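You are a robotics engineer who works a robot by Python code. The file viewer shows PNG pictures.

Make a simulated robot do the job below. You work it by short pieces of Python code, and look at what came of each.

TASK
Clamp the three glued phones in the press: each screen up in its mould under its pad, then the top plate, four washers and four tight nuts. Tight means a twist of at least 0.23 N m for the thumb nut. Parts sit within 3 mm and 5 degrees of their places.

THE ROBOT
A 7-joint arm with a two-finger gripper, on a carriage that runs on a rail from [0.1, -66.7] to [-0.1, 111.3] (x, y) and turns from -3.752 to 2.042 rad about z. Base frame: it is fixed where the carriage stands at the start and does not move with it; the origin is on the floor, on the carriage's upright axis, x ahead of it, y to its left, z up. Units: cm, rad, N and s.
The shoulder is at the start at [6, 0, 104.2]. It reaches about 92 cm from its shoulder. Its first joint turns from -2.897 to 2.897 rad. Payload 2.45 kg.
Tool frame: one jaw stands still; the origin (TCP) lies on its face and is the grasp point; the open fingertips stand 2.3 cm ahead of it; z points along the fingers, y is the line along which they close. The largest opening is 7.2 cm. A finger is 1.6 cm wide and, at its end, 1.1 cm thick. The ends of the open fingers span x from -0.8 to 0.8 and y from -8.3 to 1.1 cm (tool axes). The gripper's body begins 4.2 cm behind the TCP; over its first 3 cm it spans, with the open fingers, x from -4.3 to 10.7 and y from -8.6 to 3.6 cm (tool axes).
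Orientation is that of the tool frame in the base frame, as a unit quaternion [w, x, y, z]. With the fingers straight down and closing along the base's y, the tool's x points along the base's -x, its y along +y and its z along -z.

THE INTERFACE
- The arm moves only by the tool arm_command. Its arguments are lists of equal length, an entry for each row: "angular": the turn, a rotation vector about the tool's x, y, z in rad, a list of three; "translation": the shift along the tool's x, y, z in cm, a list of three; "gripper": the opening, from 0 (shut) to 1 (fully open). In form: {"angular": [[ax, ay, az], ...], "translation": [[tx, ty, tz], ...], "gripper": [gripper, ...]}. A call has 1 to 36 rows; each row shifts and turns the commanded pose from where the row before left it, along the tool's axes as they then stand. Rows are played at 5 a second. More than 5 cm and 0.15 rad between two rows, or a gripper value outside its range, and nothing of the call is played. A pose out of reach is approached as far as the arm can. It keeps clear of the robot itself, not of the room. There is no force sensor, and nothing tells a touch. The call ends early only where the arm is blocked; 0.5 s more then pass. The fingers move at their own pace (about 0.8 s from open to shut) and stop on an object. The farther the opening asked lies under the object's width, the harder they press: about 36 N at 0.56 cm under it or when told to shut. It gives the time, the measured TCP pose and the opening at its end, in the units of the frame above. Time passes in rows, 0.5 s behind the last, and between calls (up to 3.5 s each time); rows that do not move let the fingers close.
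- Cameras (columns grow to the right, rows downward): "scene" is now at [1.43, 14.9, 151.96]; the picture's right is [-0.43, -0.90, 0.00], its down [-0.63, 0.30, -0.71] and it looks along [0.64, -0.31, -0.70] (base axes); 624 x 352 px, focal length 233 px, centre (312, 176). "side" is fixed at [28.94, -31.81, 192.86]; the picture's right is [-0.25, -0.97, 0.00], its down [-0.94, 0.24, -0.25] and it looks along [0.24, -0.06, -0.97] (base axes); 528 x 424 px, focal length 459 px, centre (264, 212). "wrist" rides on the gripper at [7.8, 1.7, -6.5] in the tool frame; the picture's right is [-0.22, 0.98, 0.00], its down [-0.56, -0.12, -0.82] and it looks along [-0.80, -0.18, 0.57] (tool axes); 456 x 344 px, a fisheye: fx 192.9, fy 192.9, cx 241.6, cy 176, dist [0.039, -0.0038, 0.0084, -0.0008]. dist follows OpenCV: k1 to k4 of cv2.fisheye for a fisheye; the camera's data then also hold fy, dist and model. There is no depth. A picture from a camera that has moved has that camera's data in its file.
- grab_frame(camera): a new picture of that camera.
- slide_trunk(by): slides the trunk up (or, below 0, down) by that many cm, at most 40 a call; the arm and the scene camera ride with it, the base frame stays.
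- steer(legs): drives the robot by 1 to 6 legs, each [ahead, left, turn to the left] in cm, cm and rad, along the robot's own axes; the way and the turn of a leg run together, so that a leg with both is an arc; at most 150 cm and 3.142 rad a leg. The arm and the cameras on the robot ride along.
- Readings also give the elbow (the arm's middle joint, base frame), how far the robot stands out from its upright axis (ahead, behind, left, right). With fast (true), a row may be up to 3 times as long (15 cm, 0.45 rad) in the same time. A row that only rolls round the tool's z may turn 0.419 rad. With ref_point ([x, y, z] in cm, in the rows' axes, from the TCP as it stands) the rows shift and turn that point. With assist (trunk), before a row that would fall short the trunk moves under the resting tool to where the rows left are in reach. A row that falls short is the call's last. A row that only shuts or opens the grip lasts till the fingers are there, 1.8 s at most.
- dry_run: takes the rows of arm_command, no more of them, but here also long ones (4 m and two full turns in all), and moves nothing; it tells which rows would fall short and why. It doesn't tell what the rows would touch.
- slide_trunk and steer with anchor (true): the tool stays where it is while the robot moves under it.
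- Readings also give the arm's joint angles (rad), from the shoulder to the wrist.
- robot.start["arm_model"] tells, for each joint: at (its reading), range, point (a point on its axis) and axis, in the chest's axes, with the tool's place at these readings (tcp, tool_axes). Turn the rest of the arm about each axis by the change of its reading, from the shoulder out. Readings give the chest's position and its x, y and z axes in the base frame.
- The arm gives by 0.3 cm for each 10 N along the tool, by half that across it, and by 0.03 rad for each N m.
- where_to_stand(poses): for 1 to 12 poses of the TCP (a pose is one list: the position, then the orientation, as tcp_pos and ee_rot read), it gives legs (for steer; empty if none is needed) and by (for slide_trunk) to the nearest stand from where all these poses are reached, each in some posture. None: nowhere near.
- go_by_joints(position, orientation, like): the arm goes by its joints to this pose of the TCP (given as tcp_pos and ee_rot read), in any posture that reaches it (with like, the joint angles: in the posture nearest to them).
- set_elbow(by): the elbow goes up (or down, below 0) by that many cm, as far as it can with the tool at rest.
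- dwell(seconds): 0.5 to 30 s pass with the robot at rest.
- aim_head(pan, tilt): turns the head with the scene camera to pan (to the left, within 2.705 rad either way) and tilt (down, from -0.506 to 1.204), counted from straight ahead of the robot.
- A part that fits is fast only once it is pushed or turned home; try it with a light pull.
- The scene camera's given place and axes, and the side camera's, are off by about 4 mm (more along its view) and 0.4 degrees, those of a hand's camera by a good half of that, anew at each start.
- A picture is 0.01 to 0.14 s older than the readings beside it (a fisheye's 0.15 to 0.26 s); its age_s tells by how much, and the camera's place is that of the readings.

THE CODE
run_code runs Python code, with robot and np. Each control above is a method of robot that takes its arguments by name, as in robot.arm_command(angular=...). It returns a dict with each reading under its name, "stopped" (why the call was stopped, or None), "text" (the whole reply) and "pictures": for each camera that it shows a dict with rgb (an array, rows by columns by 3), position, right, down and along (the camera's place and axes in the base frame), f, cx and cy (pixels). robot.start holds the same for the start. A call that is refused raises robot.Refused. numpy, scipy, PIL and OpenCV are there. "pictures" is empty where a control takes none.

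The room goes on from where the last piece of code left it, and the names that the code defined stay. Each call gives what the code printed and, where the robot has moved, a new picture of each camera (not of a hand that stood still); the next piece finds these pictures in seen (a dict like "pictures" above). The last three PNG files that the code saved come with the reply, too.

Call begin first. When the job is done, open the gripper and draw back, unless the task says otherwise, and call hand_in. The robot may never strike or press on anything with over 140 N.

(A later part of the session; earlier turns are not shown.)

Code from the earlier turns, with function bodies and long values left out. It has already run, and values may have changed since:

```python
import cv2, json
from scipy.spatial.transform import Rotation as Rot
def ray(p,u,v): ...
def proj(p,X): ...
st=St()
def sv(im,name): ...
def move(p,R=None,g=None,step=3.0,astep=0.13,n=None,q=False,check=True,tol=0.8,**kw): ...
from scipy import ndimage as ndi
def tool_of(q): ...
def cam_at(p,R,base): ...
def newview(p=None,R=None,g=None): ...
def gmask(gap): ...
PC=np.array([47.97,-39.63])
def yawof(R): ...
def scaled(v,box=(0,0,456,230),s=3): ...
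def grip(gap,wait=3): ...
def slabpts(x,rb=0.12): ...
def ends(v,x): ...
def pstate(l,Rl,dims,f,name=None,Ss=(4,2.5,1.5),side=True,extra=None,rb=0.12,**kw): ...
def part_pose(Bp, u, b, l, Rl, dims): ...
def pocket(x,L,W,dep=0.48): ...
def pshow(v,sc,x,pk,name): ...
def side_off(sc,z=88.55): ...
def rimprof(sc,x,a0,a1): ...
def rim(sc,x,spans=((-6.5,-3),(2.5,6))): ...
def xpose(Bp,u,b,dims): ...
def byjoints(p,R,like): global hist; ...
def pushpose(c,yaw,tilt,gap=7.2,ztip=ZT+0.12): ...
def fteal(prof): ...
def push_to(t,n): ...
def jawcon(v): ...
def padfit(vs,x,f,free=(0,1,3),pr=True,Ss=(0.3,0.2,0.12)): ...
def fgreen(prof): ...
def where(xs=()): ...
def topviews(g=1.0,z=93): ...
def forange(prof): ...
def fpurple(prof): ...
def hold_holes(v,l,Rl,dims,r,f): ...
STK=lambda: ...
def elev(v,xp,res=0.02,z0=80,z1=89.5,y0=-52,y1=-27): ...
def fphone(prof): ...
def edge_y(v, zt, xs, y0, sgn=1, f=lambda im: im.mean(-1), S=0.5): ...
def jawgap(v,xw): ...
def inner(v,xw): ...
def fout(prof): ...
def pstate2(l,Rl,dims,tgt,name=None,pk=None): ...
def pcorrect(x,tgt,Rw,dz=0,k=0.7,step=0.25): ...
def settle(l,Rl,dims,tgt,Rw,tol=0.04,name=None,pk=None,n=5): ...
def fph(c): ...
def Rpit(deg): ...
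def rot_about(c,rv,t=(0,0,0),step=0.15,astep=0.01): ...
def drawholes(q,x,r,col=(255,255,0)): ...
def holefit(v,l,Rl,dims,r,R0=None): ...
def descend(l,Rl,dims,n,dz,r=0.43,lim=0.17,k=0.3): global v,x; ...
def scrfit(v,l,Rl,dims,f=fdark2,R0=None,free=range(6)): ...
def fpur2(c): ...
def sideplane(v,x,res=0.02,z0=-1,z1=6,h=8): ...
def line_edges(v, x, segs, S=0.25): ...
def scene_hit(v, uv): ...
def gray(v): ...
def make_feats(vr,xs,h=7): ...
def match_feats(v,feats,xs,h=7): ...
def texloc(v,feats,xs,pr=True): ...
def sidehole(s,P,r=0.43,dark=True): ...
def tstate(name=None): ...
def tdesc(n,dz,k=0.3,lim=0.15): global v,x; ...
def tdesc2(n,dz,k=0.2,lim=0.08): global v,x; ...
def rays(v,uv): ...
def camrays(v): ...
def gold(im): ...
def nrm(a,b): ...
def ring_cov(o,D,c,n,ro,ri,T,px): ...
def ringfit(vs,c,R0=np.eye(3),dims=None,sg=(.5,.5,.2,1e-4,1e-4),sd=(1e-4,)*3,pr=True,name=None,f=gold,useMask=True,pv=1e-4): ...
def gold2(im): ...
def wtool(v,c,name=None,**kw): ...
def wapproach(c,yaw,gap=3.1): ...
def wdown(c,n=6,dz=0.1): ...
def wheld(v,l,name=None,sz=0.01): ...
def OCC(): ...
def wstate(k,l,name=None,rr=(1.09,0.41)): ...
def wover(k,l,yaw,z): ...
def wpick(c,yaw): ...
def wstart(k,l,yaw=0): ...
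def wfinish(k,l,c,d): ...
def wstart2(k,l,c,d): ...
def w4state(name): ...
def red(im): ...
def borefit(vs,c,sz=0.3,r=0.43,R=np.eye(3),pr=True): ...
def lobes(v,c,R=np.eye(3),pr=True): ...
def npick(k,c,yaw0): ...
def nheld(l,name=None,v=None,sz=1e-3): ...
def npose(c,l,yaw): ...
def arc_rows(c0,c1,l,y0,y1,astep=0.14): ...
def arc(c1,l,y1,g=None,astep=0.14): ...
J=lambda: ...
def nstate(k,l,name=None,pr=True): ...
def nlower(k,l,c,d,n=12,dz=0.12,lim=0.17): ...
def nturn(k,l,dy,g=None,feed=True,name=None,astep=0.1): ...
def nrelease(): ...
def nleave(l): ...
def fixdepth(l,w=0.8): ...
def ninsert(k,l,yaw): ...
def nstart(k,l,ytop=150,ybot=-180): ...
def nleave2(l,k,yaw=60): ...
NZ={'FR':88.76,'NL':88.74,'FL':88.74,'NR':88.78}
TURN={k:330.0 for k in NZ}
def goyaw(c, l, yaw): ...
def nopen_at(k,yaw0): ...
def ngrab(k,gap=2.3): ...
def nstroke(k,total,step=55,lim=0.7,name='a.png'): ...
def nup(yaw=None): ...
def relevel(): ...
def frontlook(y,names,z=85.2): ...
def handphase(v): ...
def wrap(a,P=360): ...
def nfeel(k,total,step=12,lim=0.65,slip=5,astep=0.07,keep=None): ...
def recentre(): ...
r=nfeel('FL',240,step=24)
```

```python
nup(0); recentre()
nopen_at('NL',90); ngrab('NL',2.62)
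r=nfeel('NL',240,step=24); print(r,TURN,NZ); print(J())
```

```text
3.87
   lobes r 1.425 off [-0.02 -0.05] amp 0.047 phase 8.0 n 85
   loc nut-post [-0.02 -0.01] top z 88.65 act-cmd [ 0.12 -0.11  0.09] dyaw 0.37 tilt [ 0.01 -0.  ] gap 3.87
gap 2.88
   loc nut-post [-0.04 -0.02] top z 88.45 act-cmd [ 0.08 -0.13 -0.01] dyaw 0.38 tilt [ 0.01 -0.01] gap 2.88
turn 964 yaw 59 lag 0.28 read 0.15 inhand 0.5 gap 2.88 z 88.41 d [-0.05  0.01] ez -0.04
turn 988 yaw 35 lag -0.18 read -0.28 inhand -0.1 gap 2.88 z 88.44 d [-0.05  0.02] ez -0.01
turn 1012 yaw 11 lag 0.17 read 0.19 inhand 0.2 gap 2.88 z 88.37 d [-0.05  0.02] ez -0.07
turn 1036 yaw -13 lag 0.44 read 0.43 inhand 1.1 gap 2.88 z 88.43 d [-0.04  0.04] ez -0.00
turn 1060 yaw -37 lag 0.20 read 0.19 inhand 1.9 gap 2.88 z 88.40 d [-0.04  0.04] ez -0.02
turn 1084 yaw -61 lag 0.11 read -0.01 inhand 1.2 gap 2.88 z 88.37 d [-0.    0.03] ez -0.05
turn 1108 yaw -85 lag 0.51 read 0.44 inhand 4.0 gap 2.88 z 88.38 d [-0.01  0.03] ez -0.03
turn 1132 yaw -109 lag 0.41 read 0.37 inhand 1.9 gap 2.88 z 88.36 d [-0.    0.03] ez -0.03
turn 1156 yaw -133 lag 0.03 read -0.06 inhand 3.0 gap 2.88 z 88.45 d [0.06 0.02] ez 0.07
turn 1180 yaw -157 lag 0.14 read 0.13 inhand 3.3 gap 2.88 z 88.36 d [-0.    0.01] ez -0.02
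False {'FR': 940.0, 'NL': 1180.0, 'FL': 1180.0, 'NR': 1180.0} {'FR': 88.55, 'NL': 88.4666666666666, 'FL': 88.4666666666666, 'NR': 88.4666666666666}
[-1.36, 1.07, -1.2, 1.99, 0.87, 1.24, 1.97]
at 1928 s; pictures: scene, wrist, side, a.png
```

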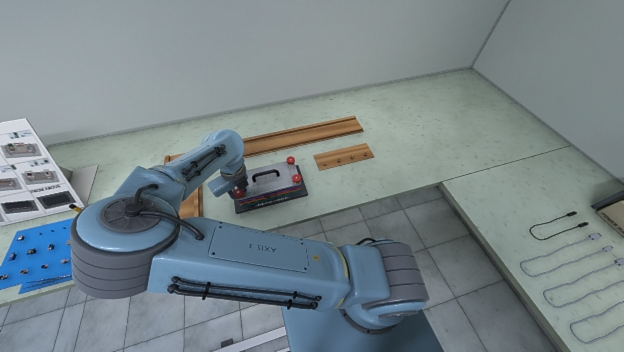

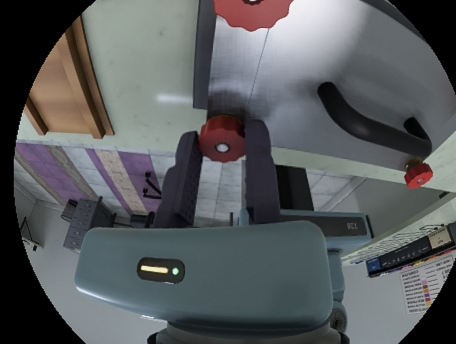

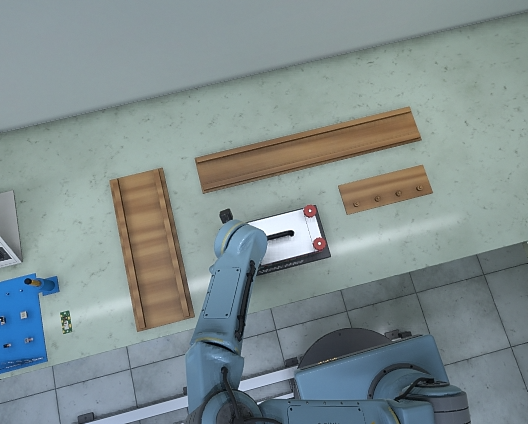

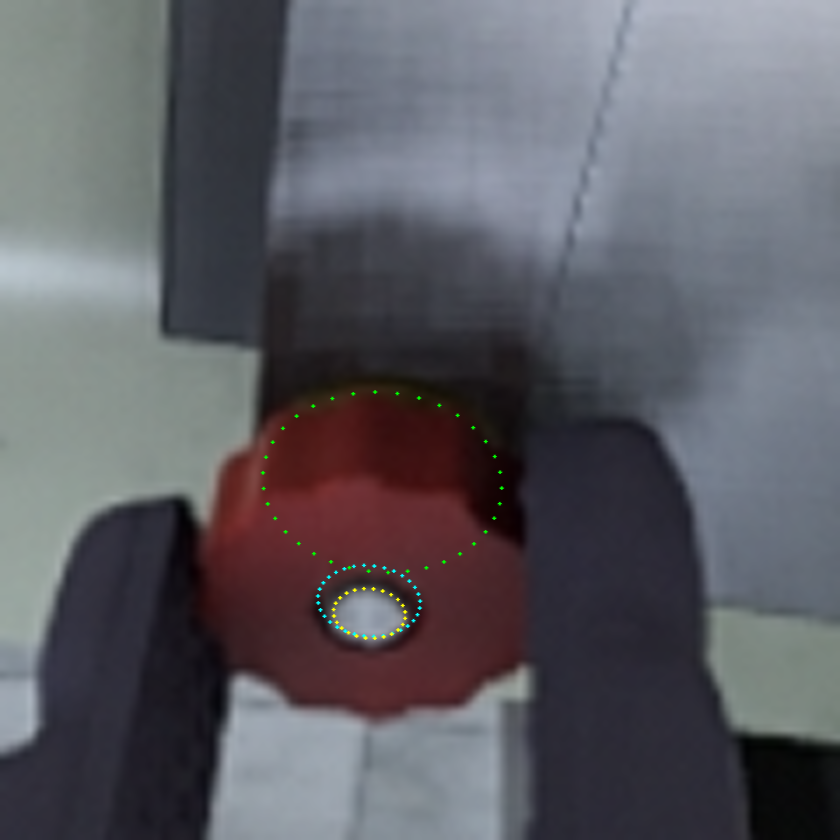

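```python
nup(0); recentre()
nopen_at('FR',90); ngrab('FR',2.62)
r=nfeel('FR',240,step=24); print(r,TURN,NZ); print(J())
nup(0); recentre(); move(np.r_[st.cp[:2],97],q=True)
vf,E=frontlook(-37.5,['NL','FL','FR','NR'],85.55)
print([e.shape for e in E])
sv(np.vstack([np.hstack(E[:2]),np.hstack(E[2:])]),'b.png')
sv(scaled(vf,(60,0,420,200),3)['rgb'],'c.png')
```

```text
3.87
   lobes r 1.438 off [ 0.02 -0.02] amp 0.048 phase 5.8 n 83
   loc nut-post [0.02 0.06] top z 88.55 act-cmd [0.1  0.13 0.05] dyaw 0.05 tilt [ 0.01 -0.01] gap 3.87
gap 2.87
   loc nut-post [ 0. -0.] top z 88.43 act-cmd [ 0.1   0.13 -0.07] dyaw 0.01 tilt [ 0. -0.] gap 2.87
turn 964 yaw 57 lag 0.13 read 0.12 inhand -0.1 gap 2.87 z 88.43 d [ 0.   -0.01] ez -0.07
turn 988 yaw 33 lag -0.03 read 0.03 inhand -1.0 gap 2.87 z 88.46 d [-0.    0.01] ez -0.02
turn 1012 yaw 9 lag 0.28 read 0.34 inhand 1.4 gap 2.87 z 88.45 d [-0.01 -0.03] ez -0.03
turn 1036 yaw -15 lag 0.27 read 0.22 inhand 0.4 gap 2.87 z 88.43 d [ 0.04 -0.02] ez -0.03
turn 1060 yaw -39 lag 0.41 read 0.50 inhand -2.0 gap 2.87 z 88.44 d [0.09 0.03] ez -0.02
turn 1084 yaw -63 lag 0.09 read 0.05 inhand 2.2 gap 2.87 z 88.48 d [0.07 0.06] ez 0.03
turn 1108 yaw -87 lag 0.21 read 0.15 inhand 2.7 gap 2.87 z 88.40 d [-0.    0.01] ez -0.04
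turn 1132 yaw -111 lag 0.56 read 0.62 inhand 0.9 gap 2.87 z 88.45 d [0.02 0.02] ez 0.02
turn 1156 yaw -135 lag 0.57 read 0.58 inhand -0.3 gap 2.87 z 88.45 d [0.03 0.04] ez 0.03
turn 1180 yaw -159 lag 0.42 read 0.49 inhand 1.2 gap 2.87 z 88.39 d [0.02 0.03] ez -0.03
False {'FR': 1180.0, 'NL': 1180.0, 'FL': 1180.0, 'NR': 1180.0} {'FR': 88.4666666666666, 'NL': 88.4666666666666, 'FL': 88.4666666666666, 'NR': 88.4666666666666}
[-0.92, 1.07, -1.2, 1.97, 0.86, 1.25, 1.57]
3.89
[(380, 500, 3), (380, 500, 3), (380, 500, 3), (380, 500, 3)]
at 1984 s; pictures: scene, wrist, side, a.png, b.png, c.png
```

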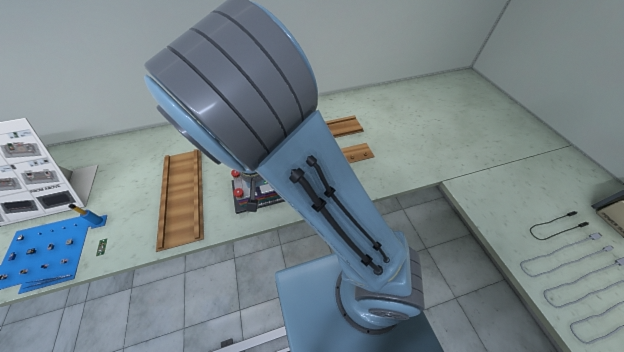

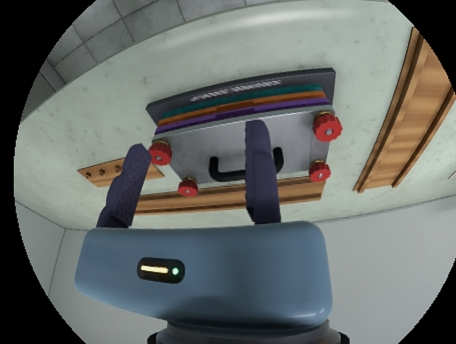

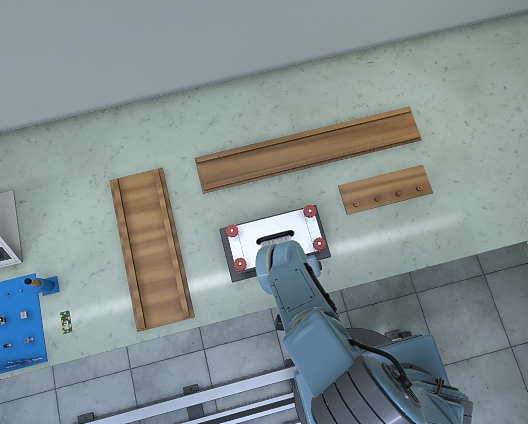

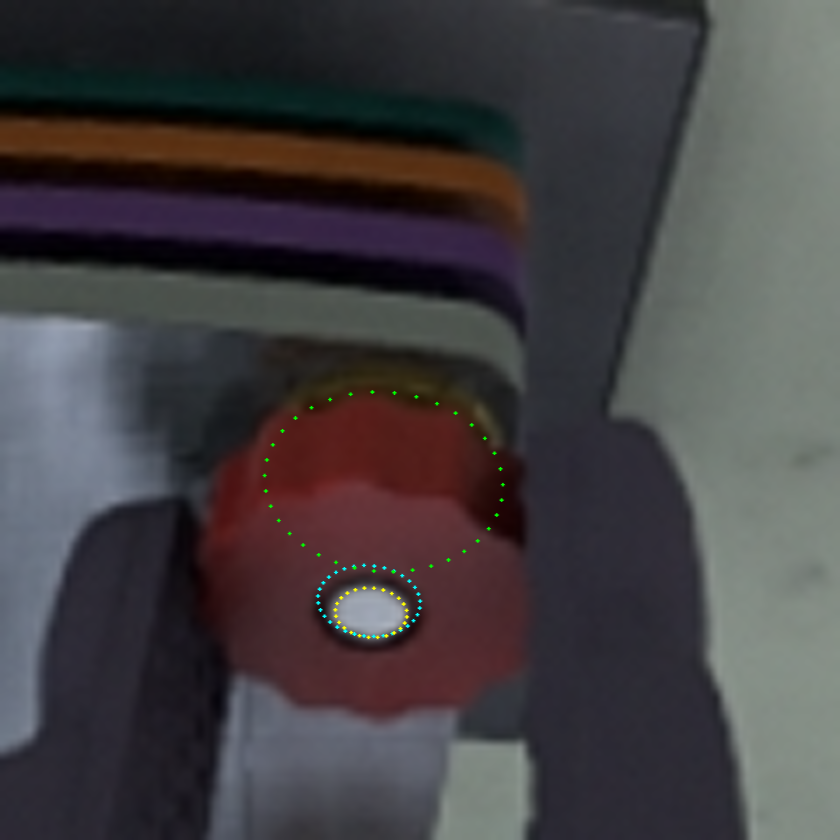

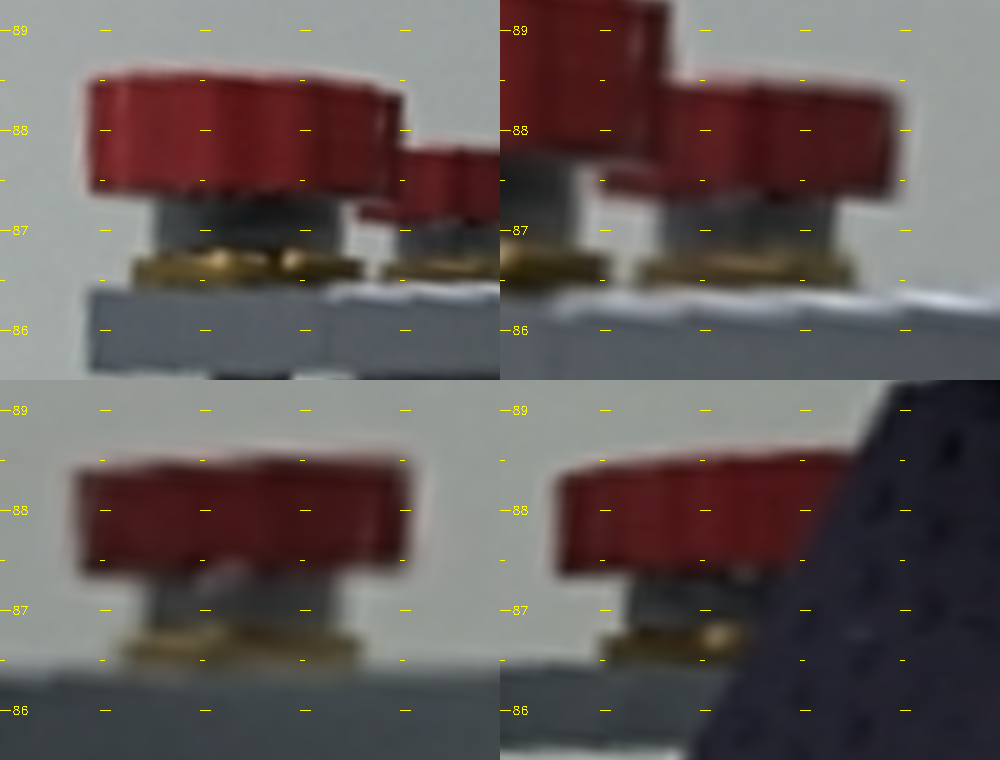

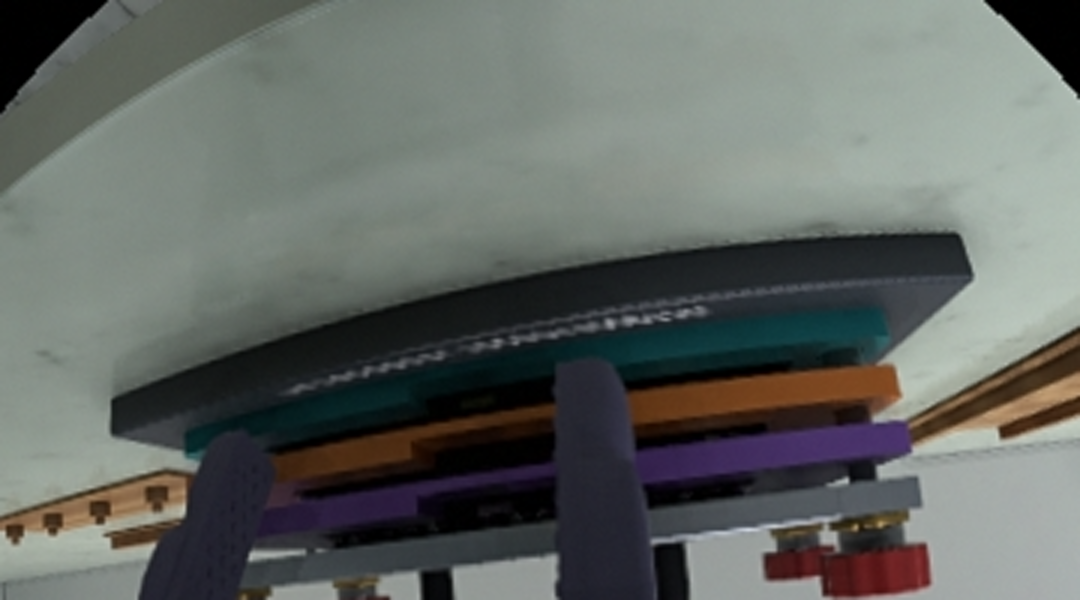

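```python
for k in ['NR','FL']:
    print(k)
    nopen_at(k,60 if k=='NR' else 0); ngrab(k,2.3)
    r=nfeel(k,120,step=20,lim=0.9); print(r,TURN)
    y1=wrap(yawof(st.R)-st.yaw); grip(3.9,3); y2=wrap(yawof(st.R)-st.yaw); print('held',round(y1,2),'released',round(y2,2))
    nup(0); recentre()
```

```text
NR
   lobes r 1.453 off [ 0.01 -0.02] amp 0.045 phase 10.7 n 94
   loc nut-post [-0.04 -0.01] top z 88.5 act-cmd [ 0.04 -0.04  0.01] dyaw 0.49 tilt [ 0.   -0.01] gap 3.84
gap 2.89
   loc nut-post [0.03 0.02] top z 88.49 act-cmd [ 0.07 -0.03  0.04] dyaw 0.09 tilt [ 0.   -0.01] gap 2.89
turn 1200 yaw 35 lag 0.49 read 0.49 inhand 0.7 gap 2.89 z 88.47 d [0.05 0.04] ez 0.03
turn 1220 yaw 15 lag 0.49 read 0.47 inhand -0.1 gap 2.89 z 88.47 d [0.03 0.01] ez 0.03
turn 1240 yaw -5 lag 0.27 read 0.24 inhand 0.8 gap 2.89 z 88.43 d [ 0.03 -0.02] ez -0.00
turn 1260 yaw -25 lag 0.72 read 0.70 inhand 1.4 gap 2.89 z 88.44 d [ 0.05 -0.02] ez 0.01
turn 1280 yaw -45 lag 0.18 read 0.18 inhand 1.4 gap 2.89 z 88.51 d [ 0.02 -0.  ] ez 0.09
turn 1300 yaw -65 lag 0.60 read 0.59 inhand 1.6 gap 2.89 z 88.51 d [0.04 0.02] ez 0.10
False {'FR': 1180.0, 'NL': 1180.0, 'FL': 1180.0, 'NR': 1300.0}
held 0.59 released -0.08
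3.86
FL
   lobes r 1.43 off [-0.08  0.02] amp 0.042 phase 7.6 n 88
   loc nut-post [0.   0.09] top z 88.39 act-cmd [ 0.06  0.23 -0.03] dyaw 0.27 tilt [ 0. -0.] gap 3.86
gap 2.84
   loc nut-post [-0.04  0.01] top z 88.53 act-cmd [0.01 0.23 0.04] dyaw 0.34 tilt [ 0.01 -0.01] gap 2.84
turn 1200 yaw -28 lag 0.36 read 0.32 inhand -0.8 gap 2.84 z 88.54 d [-0.06  0.04] ez 0.06
turn 1220 yaw -48 lag 0.30 read 0.33 inhand -0.2 gap 2.84 z 88.53 d [-0.06  0.04] ez 0.05
turn 1240 yaw -68 lag 0.17 read 0.21 inhand -0.2 gap 2.84 z 88.52 d [-0.07  0.06] ez 0.05
turn 1260 yaw -88 lag 0.08 read 0.05 inhand -0.1 gap 2.84 z 88.48 d [-0.05  0.06] ez 0.02
turn 1280 yaw -108 lag 0.39 read 0.21 inhand 0.2 gap 2.88 z 88.50 d [-0.01  0.07] ez 0.05
turn 1300 yaw -128 lag 0.39 read 0.34 inhand 0.4 gap 2.88 z 88.50 d [0.01 0.07] ez 0.05
False {'FR': 1180.0, 'NL': 1180.0, 'FL': 1300.0, 'NR': 1300.0}
held 0.34 released 0.19
3.88
at 2042 s; pictures: scene, wrist, side, a.png
```

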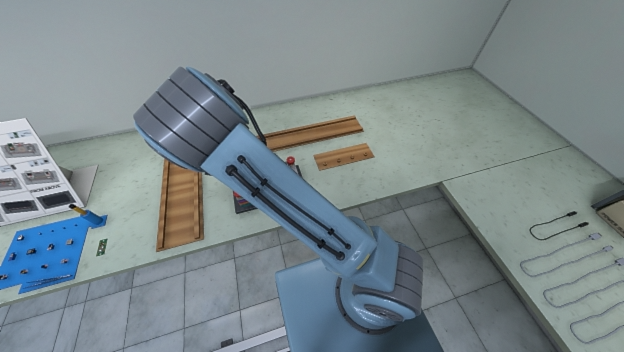

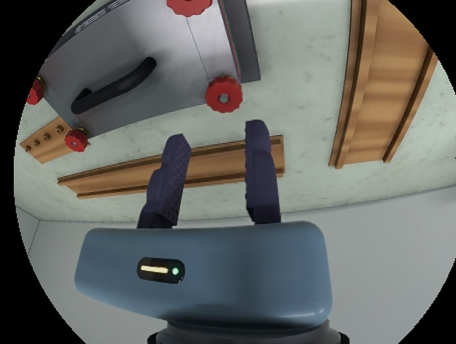

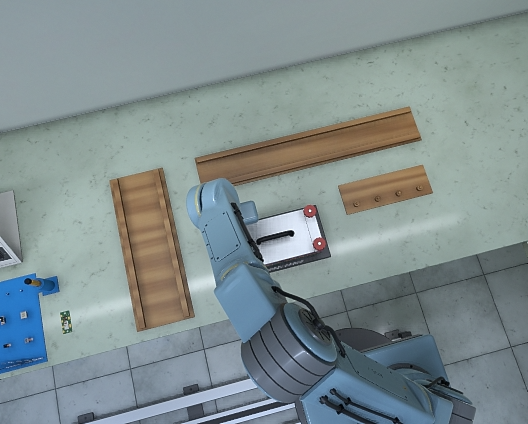

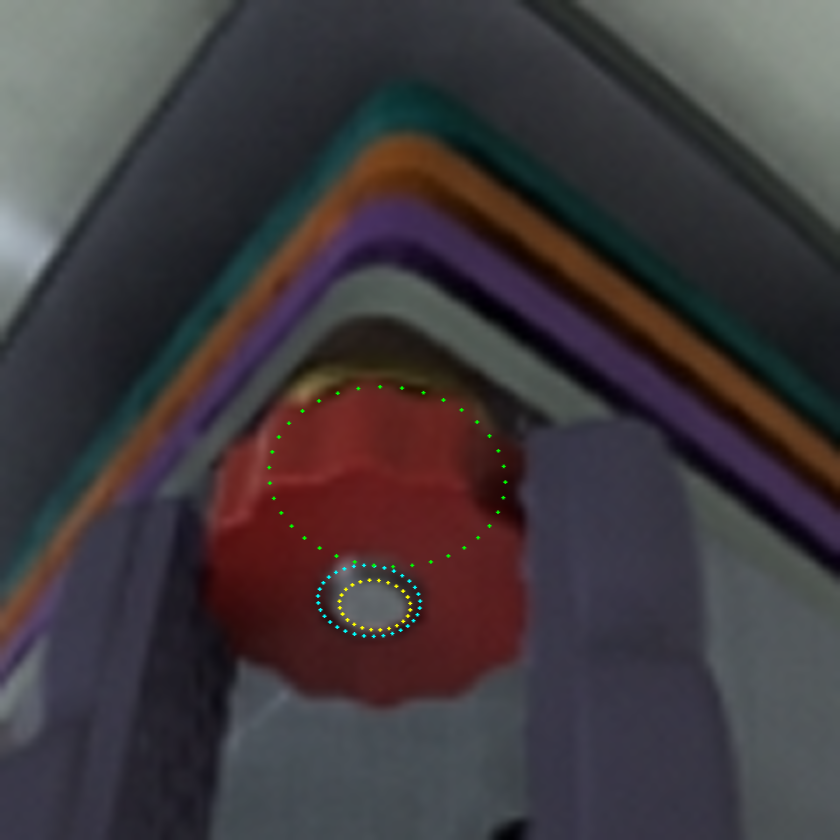

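```python
for k in ['NL','FR']:
    print(k)
    nopen_at(k,60 if k=='NL' else 120); ngrab(k,2.3)
    r=nfeel(k,120,step=20,lim=0.9); print(r,TURN)
    ys=[wrap(yawof(st.R)-st.yaw)]
    for i in range(2): grip(2.3,2); ys.append(wrap(yawof(st.R)-st.yaw))
    for i in range(3): grip(3.9,2); ys.append(wrap(yawof(st.R)-st.yaw))
    print('held x3, released x3',np.round(ys,2))
    nup(0); recentre()
```

```text
NL
   lobes r 1.416 off [-0.03 -0.04] amp 0.043 phase 8.9 n 97
   loc nut-post [ 0.06 -0.03] top z 88.45 act-cmd [ 0.03 -0.05 -0.09] dyaw 0.54 tilt [ 0.01 -0.01] gap 3.88
gap 2.86
   loc nut-post [-0.03 -0.01] top z 88.54 act-cmd [ 0.01 -0.05 -0.02] dyaw 0.21 tilt [ 0.01 -0.  ] gap 2.86
turn 1200 yaw 34 lag 0.14 read 0.03 inhand 2.1 gap 2.86 z 88.39 d [0.02 0.04] ez -0.16
turn 1220 yaw 14 lag 0.06 read -0.03 inhand 2.2 gap 2.86 z 88.45 d [-0.02  0.01] ez -0.09
turn 1240 yaw -6 lag 0.32 read 0.35 inhand 2.2 gap 2.86 z 88.46 d [-0.03  0.01] ez -0.07
turn 1260 yaw -26 lag 0.56 read 0.54 inhand 2.5 gap 2.86 z 88.46 d [-0.03  0.01] ez -0.06
turn 1280 yaw -46 lag 0.68 read 0.63 inhand 2.8 gap 2.87 z 88.44 d [-0.01  0.  ] ez -0.08
turn 1300 yaw -66 lag 0.36 read 0.34 inhand 2.7 gap 2.84 z 88.45 d [-0.    0.01] ez -0.06
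False {'FR': 1180.0, 'NL': 1300.0, 'FL': 1300.0, 'NR': 1300.0}
held x3, released x3 [0.34 0.34 0.34 0.34 0.34 0.34]
3.83
FR
   lobes r 1.459 off [ 0.01 -0.03] amp 0.051 phase 8.5 n 68
   loc nut-post [0.07 0.09] top z 88.46 act-cmd [ 0.18  0.01 -0.14] dyaw 0.22 tilt [0. 0.] gap 3.83
gap 2.84
   loc nut-post [ 0.04 -0.03] top z 88.42 act-cmd [ 0.21 -0.02 -0.18] dyaw 0.27 tilt [ 0. -0.] gap 2.84
turn 1200 yaw 93 lag 0.53 read 0.49 inhand 0.1 gap 2.84 z 88.39 d [ 0.03 -0.04] ez -0.20
turn 1220 yaw 73 lag 0.47 read 0.50 inhand 0.6 gap 2.84 z 88.39 d [ 0.03 -0.05] ez -0.20
turn 1240 yaw 53 lag 0.36 read 0.35 inhand -1.7 gap 2.84 z 88.34 d [ 0.02 -0.05] ez -0.24
turn 1260 yaw 33 lag 0.60 read 0.57 inhand -2.5 gap 2.84 z 88.41 d [-0.02 -0.04] ez -0.16
turn 1280 yaw 13 lag 0.47 read 0.38 inhand -2.4 gap 2.84 z 88.42 d [-0.01 -0.03] ez -0.15
turn 1300 yaw -7 lag 0.55 read 0.53 inhand -0.6 gap 2.84 z 88.36 d [-0.12  0.08] ez -0.20
False {'FR': 1300.0, 'NL': 1300.0, 'FL': 1300.0, 'NR': 1300.0}
held x3, released x3 [0.53 0.53 0.53 0.07 0.07 0.07]
3.93
at 2104 s; pictures: scene, wrist, side, a.png
```

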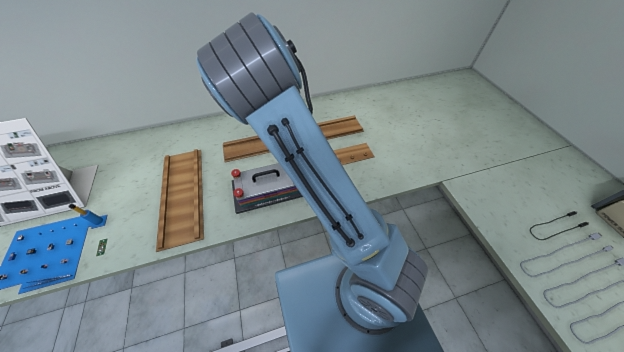

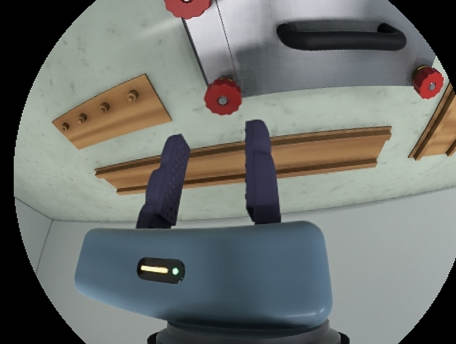

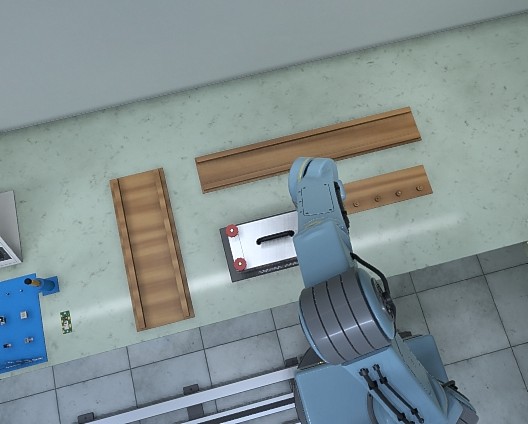

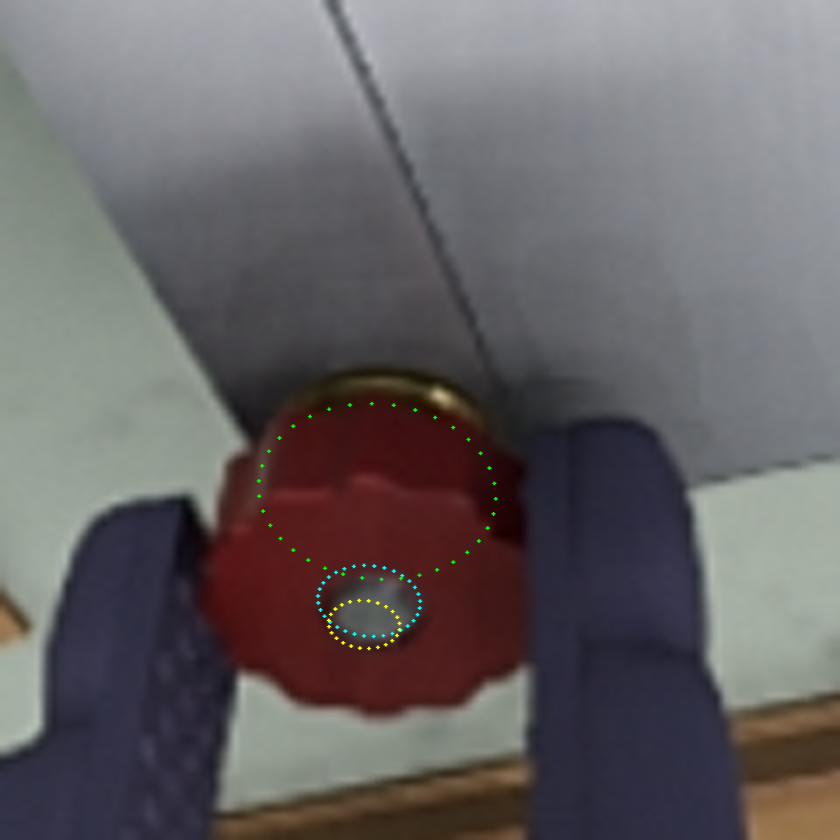

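```python
from scipy.optimize import least_squares
def spring(vA,vB,pr=True):
    gA=cv2.cvtColor(np.ascontiguousarray(vA['rgb']),cv2.COLOR_RGB2GRAY).astype(np.float32); gB=cv2.cvtColor(np.ascontiguousarray(vB['rgb']),cv2.COLOR_RGB2GRAY).astype(np.float32)
    m=gmask(2.8)&gmask(3.3)&gmask(3.9); m[95:,150:290]=False; m=ndi.binary_erosion(m,iterations=7)
    gB*=gA[m].mean()/gB[m].mean()
    a8,b8=[cv2.GaussianBlur(x,(0,0),0.8).clip(0,255).astype(np.uint8) for x in(gA,gB)]
    P=cv2.goodFeaturesToTrack(a8,300,0.01,5,mask=m.astype(np.uint8),blockSize=7)
    Q,ok,e=cv2.calcOpticalFlowPyrLK(a8,b8,P,None,winSize=(13,13),maxLevel=2); ok=ok[:,0]>0; P=P[ok,0]; Q=Q[ok,0]
    X=[]
    for u,w in P:
        o,d=ray(vA,u,w); x=o+d*250
        if d[2]<-0.02:
            x1=o+d*(86.5-o[2])/d[2]; x2=o+d*(80.5-o[2])/d[2]
            if abs(x1[0]-PC[0])<6 and abs(x1[1]-PC[1])<11.5: x=x1
            elif 33<x2[0]<95: x=x2
            else: x=o+d*min(250,-o[2]/d[2])
        X.append(x)
    X=np.array(X); p,R=tool_of(vA); P0=proj(vA,X); Qc=Q-P+P0
    def res(x): return (proj(cam_at(p+x[:3],Rot.from_rotvec(x[3:]).as_matrix()@R,vA),X)-Qc).ravel()
    s=least_squares(res,np.zeros(6),loss='cauchy',f_scale=0.15); r=res(s.x); sg=1.48*np.median(abs(r)); C=np.linalg.inv(s.jac.T@s.jac)*sg**2
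    yaw=np.degrees(s.x[5])
    if pr: print(f'   spring yaw {yaw:.3f} +-{np.degrees(np.sqrt(C[5,5])):.3f} deg -> torque {-s.x[5]/0.03:.2f} Nm; shift {s.x[:3].round(3)} tilt {np.degrees(s.x[3:5]).round(2)} n {len(P)} sg {sg:.2f}')
    return -s.x[5]/0.03
def ngauge():
    vA=newview(); jA=np.array(st.r['joint angles']); yA=wrap(yawof(st.R)-st.yaw)
    grip(3.9,4); vB=newview(); jB=np.array(st.r['joint angles']); yB=wrap(yawof(st.R)-st.yaw)
    print('   read held',round(yA,2),'released',round(yB,2),'dj',(jB-jA).round(3)); st.vA,st.vB=vA,vB
    return spring(vA,vB)
k='NR'; nopen_at(k,60); ngrab(k,2.3)
r=nfeel(k,120,step=20,lim=1.0); print(r,TURN); ngauge()
```

```text
lobes r 1.446 off [ 0.04 -0.04] amp 0.049 phase 10.7 n 93
   loc nut-post [0.   0.07] top z 88.42 act-cmd [ 0.09 -0.04 -0.04] dyaw 0.35 tilt [ 0. -0.] gap 3.93
gap 2.89
   loc nut-post [-0.03 -0.07] top z 88.44 act-cmd [ 0.06 -0.1  -0.03] dyaw 0.35 tilt [ 0.01 -0.  ] gap 2.84
turn 1320 yaw 35 lag 0.24 read 0.30 inhand -0.0 gap 2.89 z 88.44 d [-0.03 -0.  ] ez -0.02
turn 1340 yaw 15 lag 0.30 read 0.17 inhand 0.9 gap 2.89 z 88.40 d [-0.02 -0.01] ez -0.06
turn 1360 yaw -5 lag 0.56 read 0.42 inhand 1.6 gap 2.89 z 88.48 d [-0.06  0.02] ez 0.04
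turn 1380 yaw -25 lag 0.34 read 0.42 inhand 2.3 gap 2.84 z 88.39 d [-0.03 -0.  ] ez -0.05
turn 1400 yaw -45 lag 0.20 read 0.14 inhand 2.7 gap 2.88 z 88.39 d [-0.    0.04] ez -0.05
turn 1420 yaw -65 lag 0.47 read 0.49 inhand 2.0 gap 2.82 z 88.45 d [-0.    0.06] ez 0.03
False {'FR': 1300.0, 'NL': 1300.0, 'FL': 1300.0, 'NR': 1420.0}
   read held 0.49 released 0.49 dj [ 0.  0.  0. -0.  0. -0.  0.]
   spring yaw 0.043 +-0.006 deg -> torque -0.02 Nm; shift [0.04 0.02 0.01] tilt [ 0.06 -0.05] n 97 sg 0.08
at 2129 s; pictures: scene, wrist, side, a.png
```

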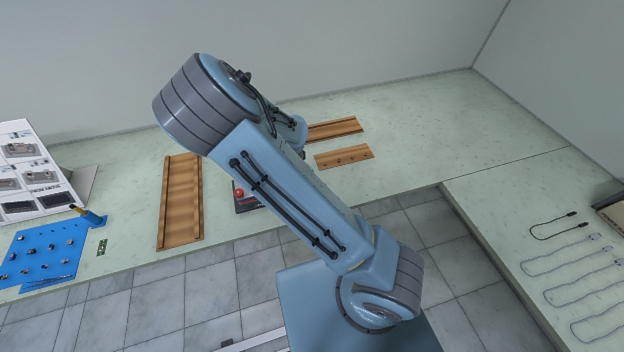

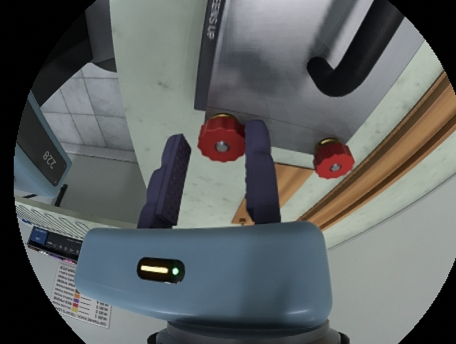

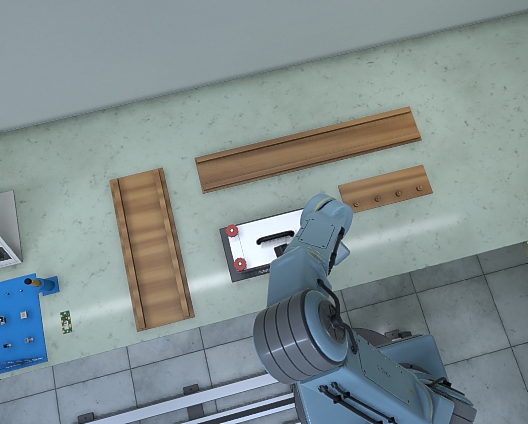

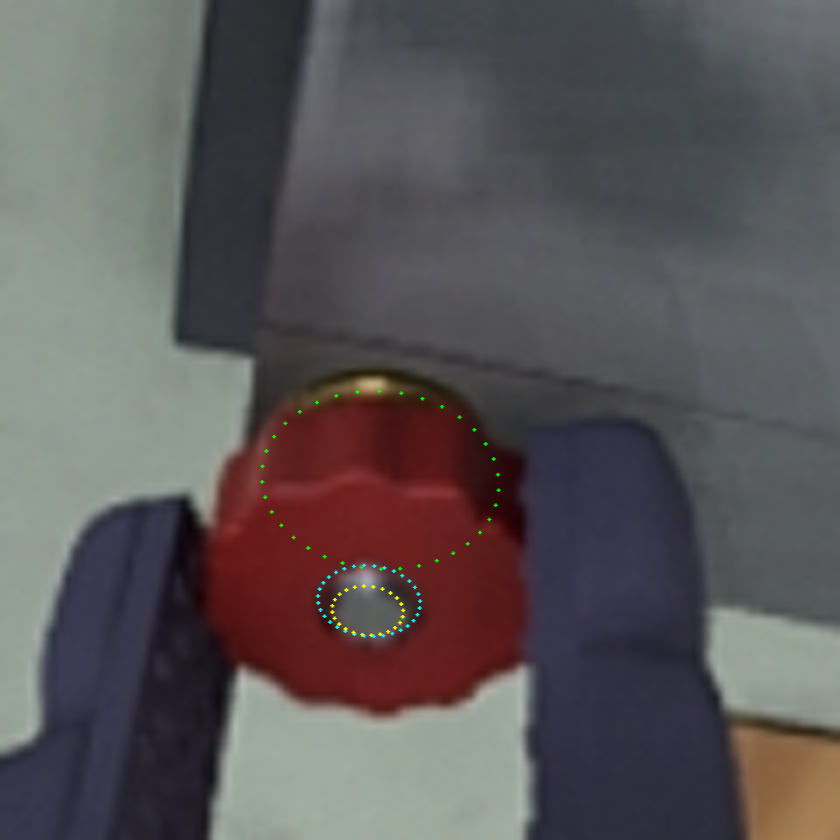

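```python
Y0={'NR':60,'FL':0,'NL':60,'FR':120}
nup(0); recentre()
for k in ['FL','NL','FR']:
    print(k); nopen_at(k,Y0[k]); ngrab(k,2.3)
    r=nfeel(k,120,step=24,lim=1.0); print(r,TURN); ngauge(); nup(0); recentre()
```

```text
3.83
FL
   lobes r 1.412 off [-0.07  0.03] amp 0.043 phase 8.8 n 84
   loc nut-post [ 0.04 -0.  ] top z 88.41 act-cmd [0.04 0.1  0.14] dyaw 0.44 tilt [ 0.   -0.01] gap 3.85
gap 2.84
   loc nut-post [-0.05  0.03] top z 88.4 act-cmd [-0.01  0.13  0.12] dyaw 0.4 tilt [ 0.   -0.01] gap 2.84
turn 1324 yaw -30 lag 0.23 read 0.14 inhand 1.0 gap 2.84 z 88.43 d [-0.08  0.05] ez 0.15
turn 1348 yaw -54 lag 0.32 read 0.25 inhand 1.9 gap 2.84 z 88.40 d [-0.05  0.06] ez 0.13
turn 1372 yaw -78 lag 0.31 read 0.17 inhand 2.6 gap 2.84 z 88.40 d [-0.04  0.08] ez 0.14
turn 1396 yaw -102 lag 0.47 read 0.22 inhand 2.4 gap 2.84 z 88.42 d [0.01 0.09] ez 0.17
turn 1420 yaw -126 lag 0.53 read 0.30 inhand 2.7 gap 2.84 z 88.34 d [-0.01  0.06] ez 0.10
False {'FR': 1300.0, 'NL': 1300.0, 'FL': 1420.0, 'NR': 1420.0}
   read held 0.3 released 0.25 dj [ 0.  0.  0.  0.  0. -0.  0.]
   spring yaw -0.021 +-0.003 deg -> torque 0.01 Nm; shift [ 0.01 -0.04 -0.  ] tilt [-0.06 -0.  ] n 115 sg 0.07
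3.85
NL
   lobes r 1.424 off [-0.07 -0.03] amp 0.045 phase 9.9 n 95
   loc nut-post [-0.1  -0.04] top z 88.47 act-cmd [0.05 0.02 0.06] dyaw 0.26 tilt [ 0.01 -0.01] gap 3.85
gap 2.84
   loc nut-post [0.03 0.08] top z 88.31 act-cmd [ 0.08  0.1  -0.06] dyaw 0.37 tilt [ 0.01 -0.  ] gap 2.84
turn 1324 yaw 31 lag 0.24 read 0.18 inhand -0.6 gap 2.84 z 88.37 d [0.01 0.04] ez 0.01
turn 1348 yaw 7 lag 0.29 read 0.21 inhand -1.3 gap 2.84 z 88.32 d [0.04 0.01] ez -0.03
turn 1372 yaw -17 lag 0.46 read 0.42 inhand -0.8 gap 2.84 z 88.37 d [0.02 0.02] ez 0.04
turn 1396 yaw -41 lag 0.51 read 0.47 inhand -0.1 gap 2.84 z 88.34 d [ 0.01 -0.02] ez 0.01
turn 1420 yaw -65 lag 0.51 read 0.39 inhand -0.4 gap 2.84 z 88.33 d [ 0.02 -0.04] ez 0.00
False {'FR': 1300.0, 'NL': 1420.0, 'FL': 1420.0, 'NR': 1420.0}
   read held 0.39 released 0.39 dj [ 0.    0.   -0.   -0.   -0.01  0.01  0.  ]
   spring yaw 0.006 +-0.022 deg -> torque -0.00 Nm; shift [0.13 0.07 0.1 ] tilt [0.01 0.08] n 101 sg 0.21
3.96
FR
   lobes r 1.464 off [ 0.01 -0.03] amp 0.043 phase 8.9 n 73
   loc nut-post [0.08 0.  ] top z 88.4 act-cmd [ 0.19  0.07 -0.03] dyaw 0.51 tilt [ 0. -0.] gap 3.96
gap 2.84
   loc nut-post [0. 0.] top z 88.47 act-cmd [0.19 0.07 0.02] dyaw 0.11 tilt [ 0. -0.] gap 2.84
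turn 1324 yaw 90 lag 0.31 read 0.25 inhand -0.9 gap 2.84 z 88.46 d [ 0.01 -0.01] ez 0.02
turn 1348 yaw 66 lag 0.23 read 0.23 inhand -1.0 gap 2.84 z 88.44 d [-0.   -0.01] ez 0.01
turn 1372 yaw 42 lag 0.17 read 0.25 inhand 0.0 gap 2.84 z 88.44 d [-0.  0.] ez 0.01
turn 1396 yaw 18 lag 0.21 read 0.13 inhand -0.1 gap 2.84 z 88.45 d [ 0.03 -0.01] ez 0.03
turn 1420 yaw -6 lag 0.41 read 0.45 inhand -0.0 gap 2.84 z 88.42 d [ 0.05 -0.  ] ez 0.00
False {'FR': 1420.0, 'NL': 1420.0, 'FL': 1420.0, 'NR': 1420.0}
   read held 0.45 released 0.57 dj [ 0.01 -0.01  0.01  0.    0.01 -0.01 -0.01]
   spring yaw -0.001 +-0.011 deg -> torque 0.00 Nm; shift [-0.1   0.12  0.  ] tilt [ 0.45 -0.18] n 63 sg 0.14
3.83
at 2222 s; pictures: scene, wrist, side, a.png
```

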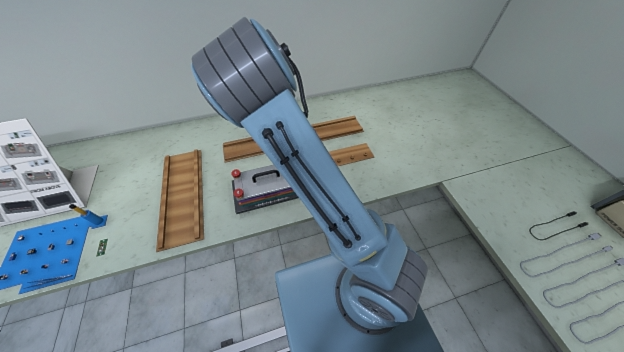

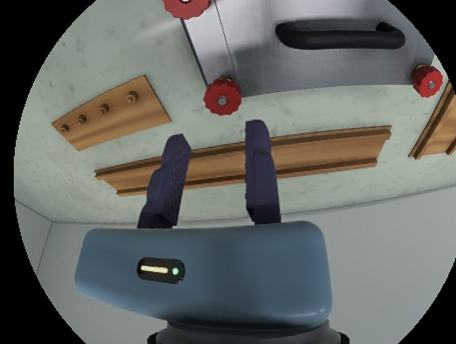

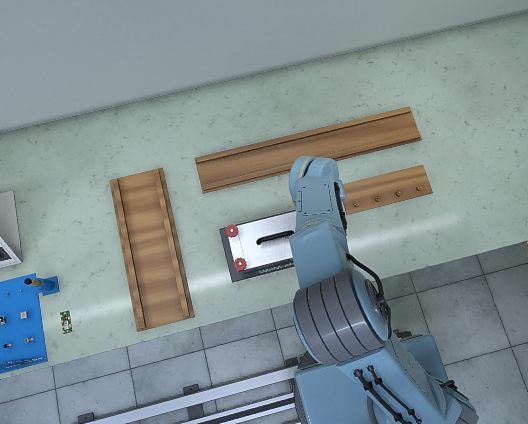

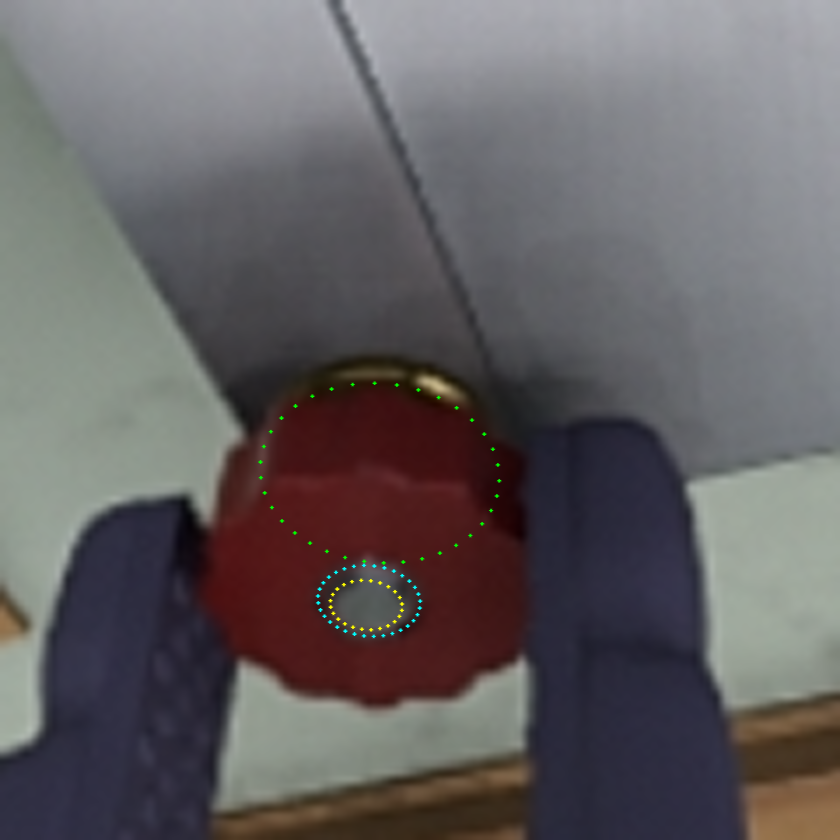

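```python
E1180=E; vf1180=vf
move(np.r_[st.cp[:2],97],q=True)
vf,E=frontlook(-37.5,['NL','FL','FR','NR'],85.55)
sv(np.vstack([np.hstack([E1180[0],E[0]]),np.hstack([E1180[2],E[2]])]),'b.png')
A=[elev(v,PC[0]-5.6,res=0.025,z0=80.5,z1=90,y0=PC[1]-13,y1=PC[1]+13) for v in (vf1180,vf)]
sv(np.vstack(A),'c.png')
```

```text
at 2228 s; pictures: scene, wrist, side, b.png, c.png
```

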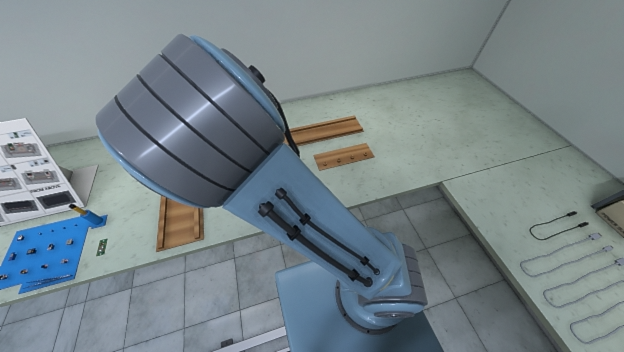

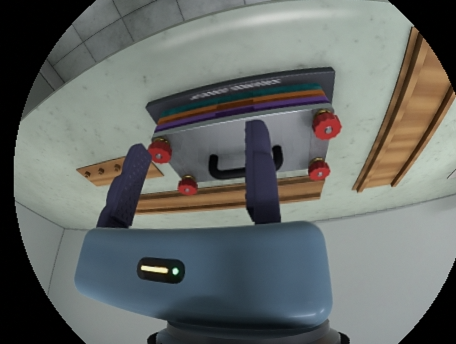

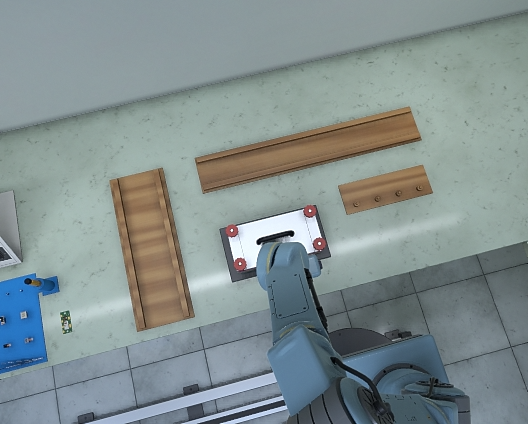

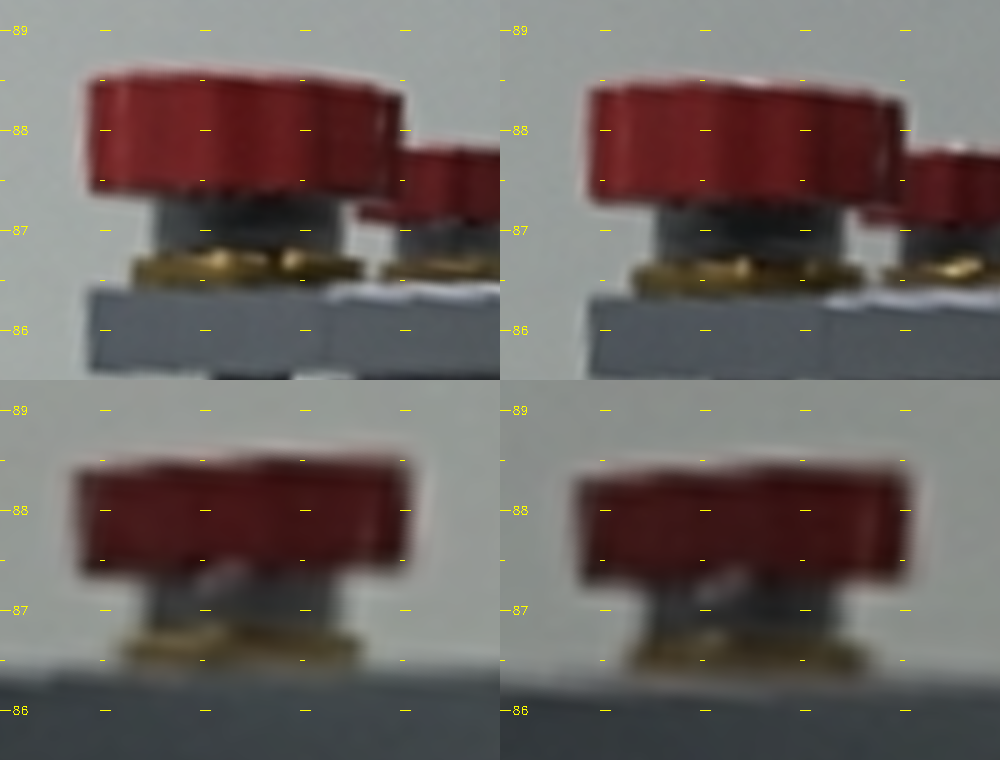

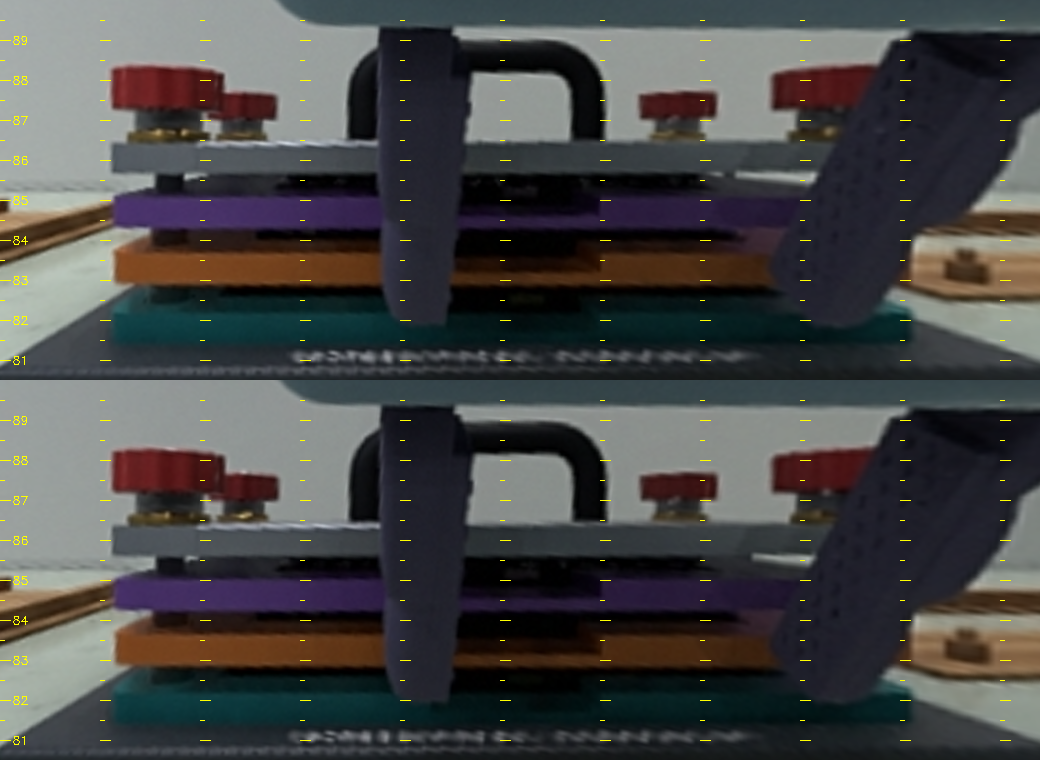

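```python
for k in ['NR','FL','NL','FR']:
    print(k); nopen_at(k,Y0[k]); ngrab(k,2.3)
    r=nfeel(k,120,step=24,lim=1.0); print(r,TURN); ngauge(); nup(0); recentre()
    if r: break
```

```text
NR
   lobes r 1.446 off [ 0.03 -0.04] amp 0.043 phase 12.6 n 89
   loc nut-post [-0.06 -0.01] top z 88.33 act-cmd [-0.05 -0.01 -0.07] dyaw 0.5 tilt [ 0.   -0.01] gap 3.86
gap 2.84
   loc nut-post [ 0.02 -0.02] top z 88.53 act-cmd [-0.03 -0.03  0.08] dyaw 0.49 tilt [ 0.01 -0.  ] gap 2.84
turn 1444 yaw 33 lag 0.26 read 0.17 inhand -1.1 gap 2.84 z 88.51 d [0.02 0.03] ez 0.07
turn 1468 yaw 9 lag 0.28 read 0.22 inhand -1.4 gap 2.84 z 88.48 d [ 0.03 -0.02] ez 0.04
turn 1492 yaw -15 lag 0.51 read 0.45 inhand -2.3 gap 2.84 z 88.55 d [0.   0.02] ez 0.13
turn 1516 yaw -39 lag 0.27 read 0.27 inhand 5.9 gap 2.84 z 88.50 d [ 0.   -0.03] ez 0.08
STIFF
True {'FR': 1420.0, 'NL': 1420.0, 'FL': 1420.0, 'NR': 1516.0}
   read held 0.17 released 0.27 dj [ 0.    0.    0.   -0.   -0.    0.01  0.  ]
   spring yaw 0.072 +-0.026 deg -> torque -0.04 Nm; shift [-0.01  0.1  -0.04] tilt [0.18 0.28] n 92 sg 0.22
3.94
at 2255 s; pictures: scene, wrist, side, a.png
```

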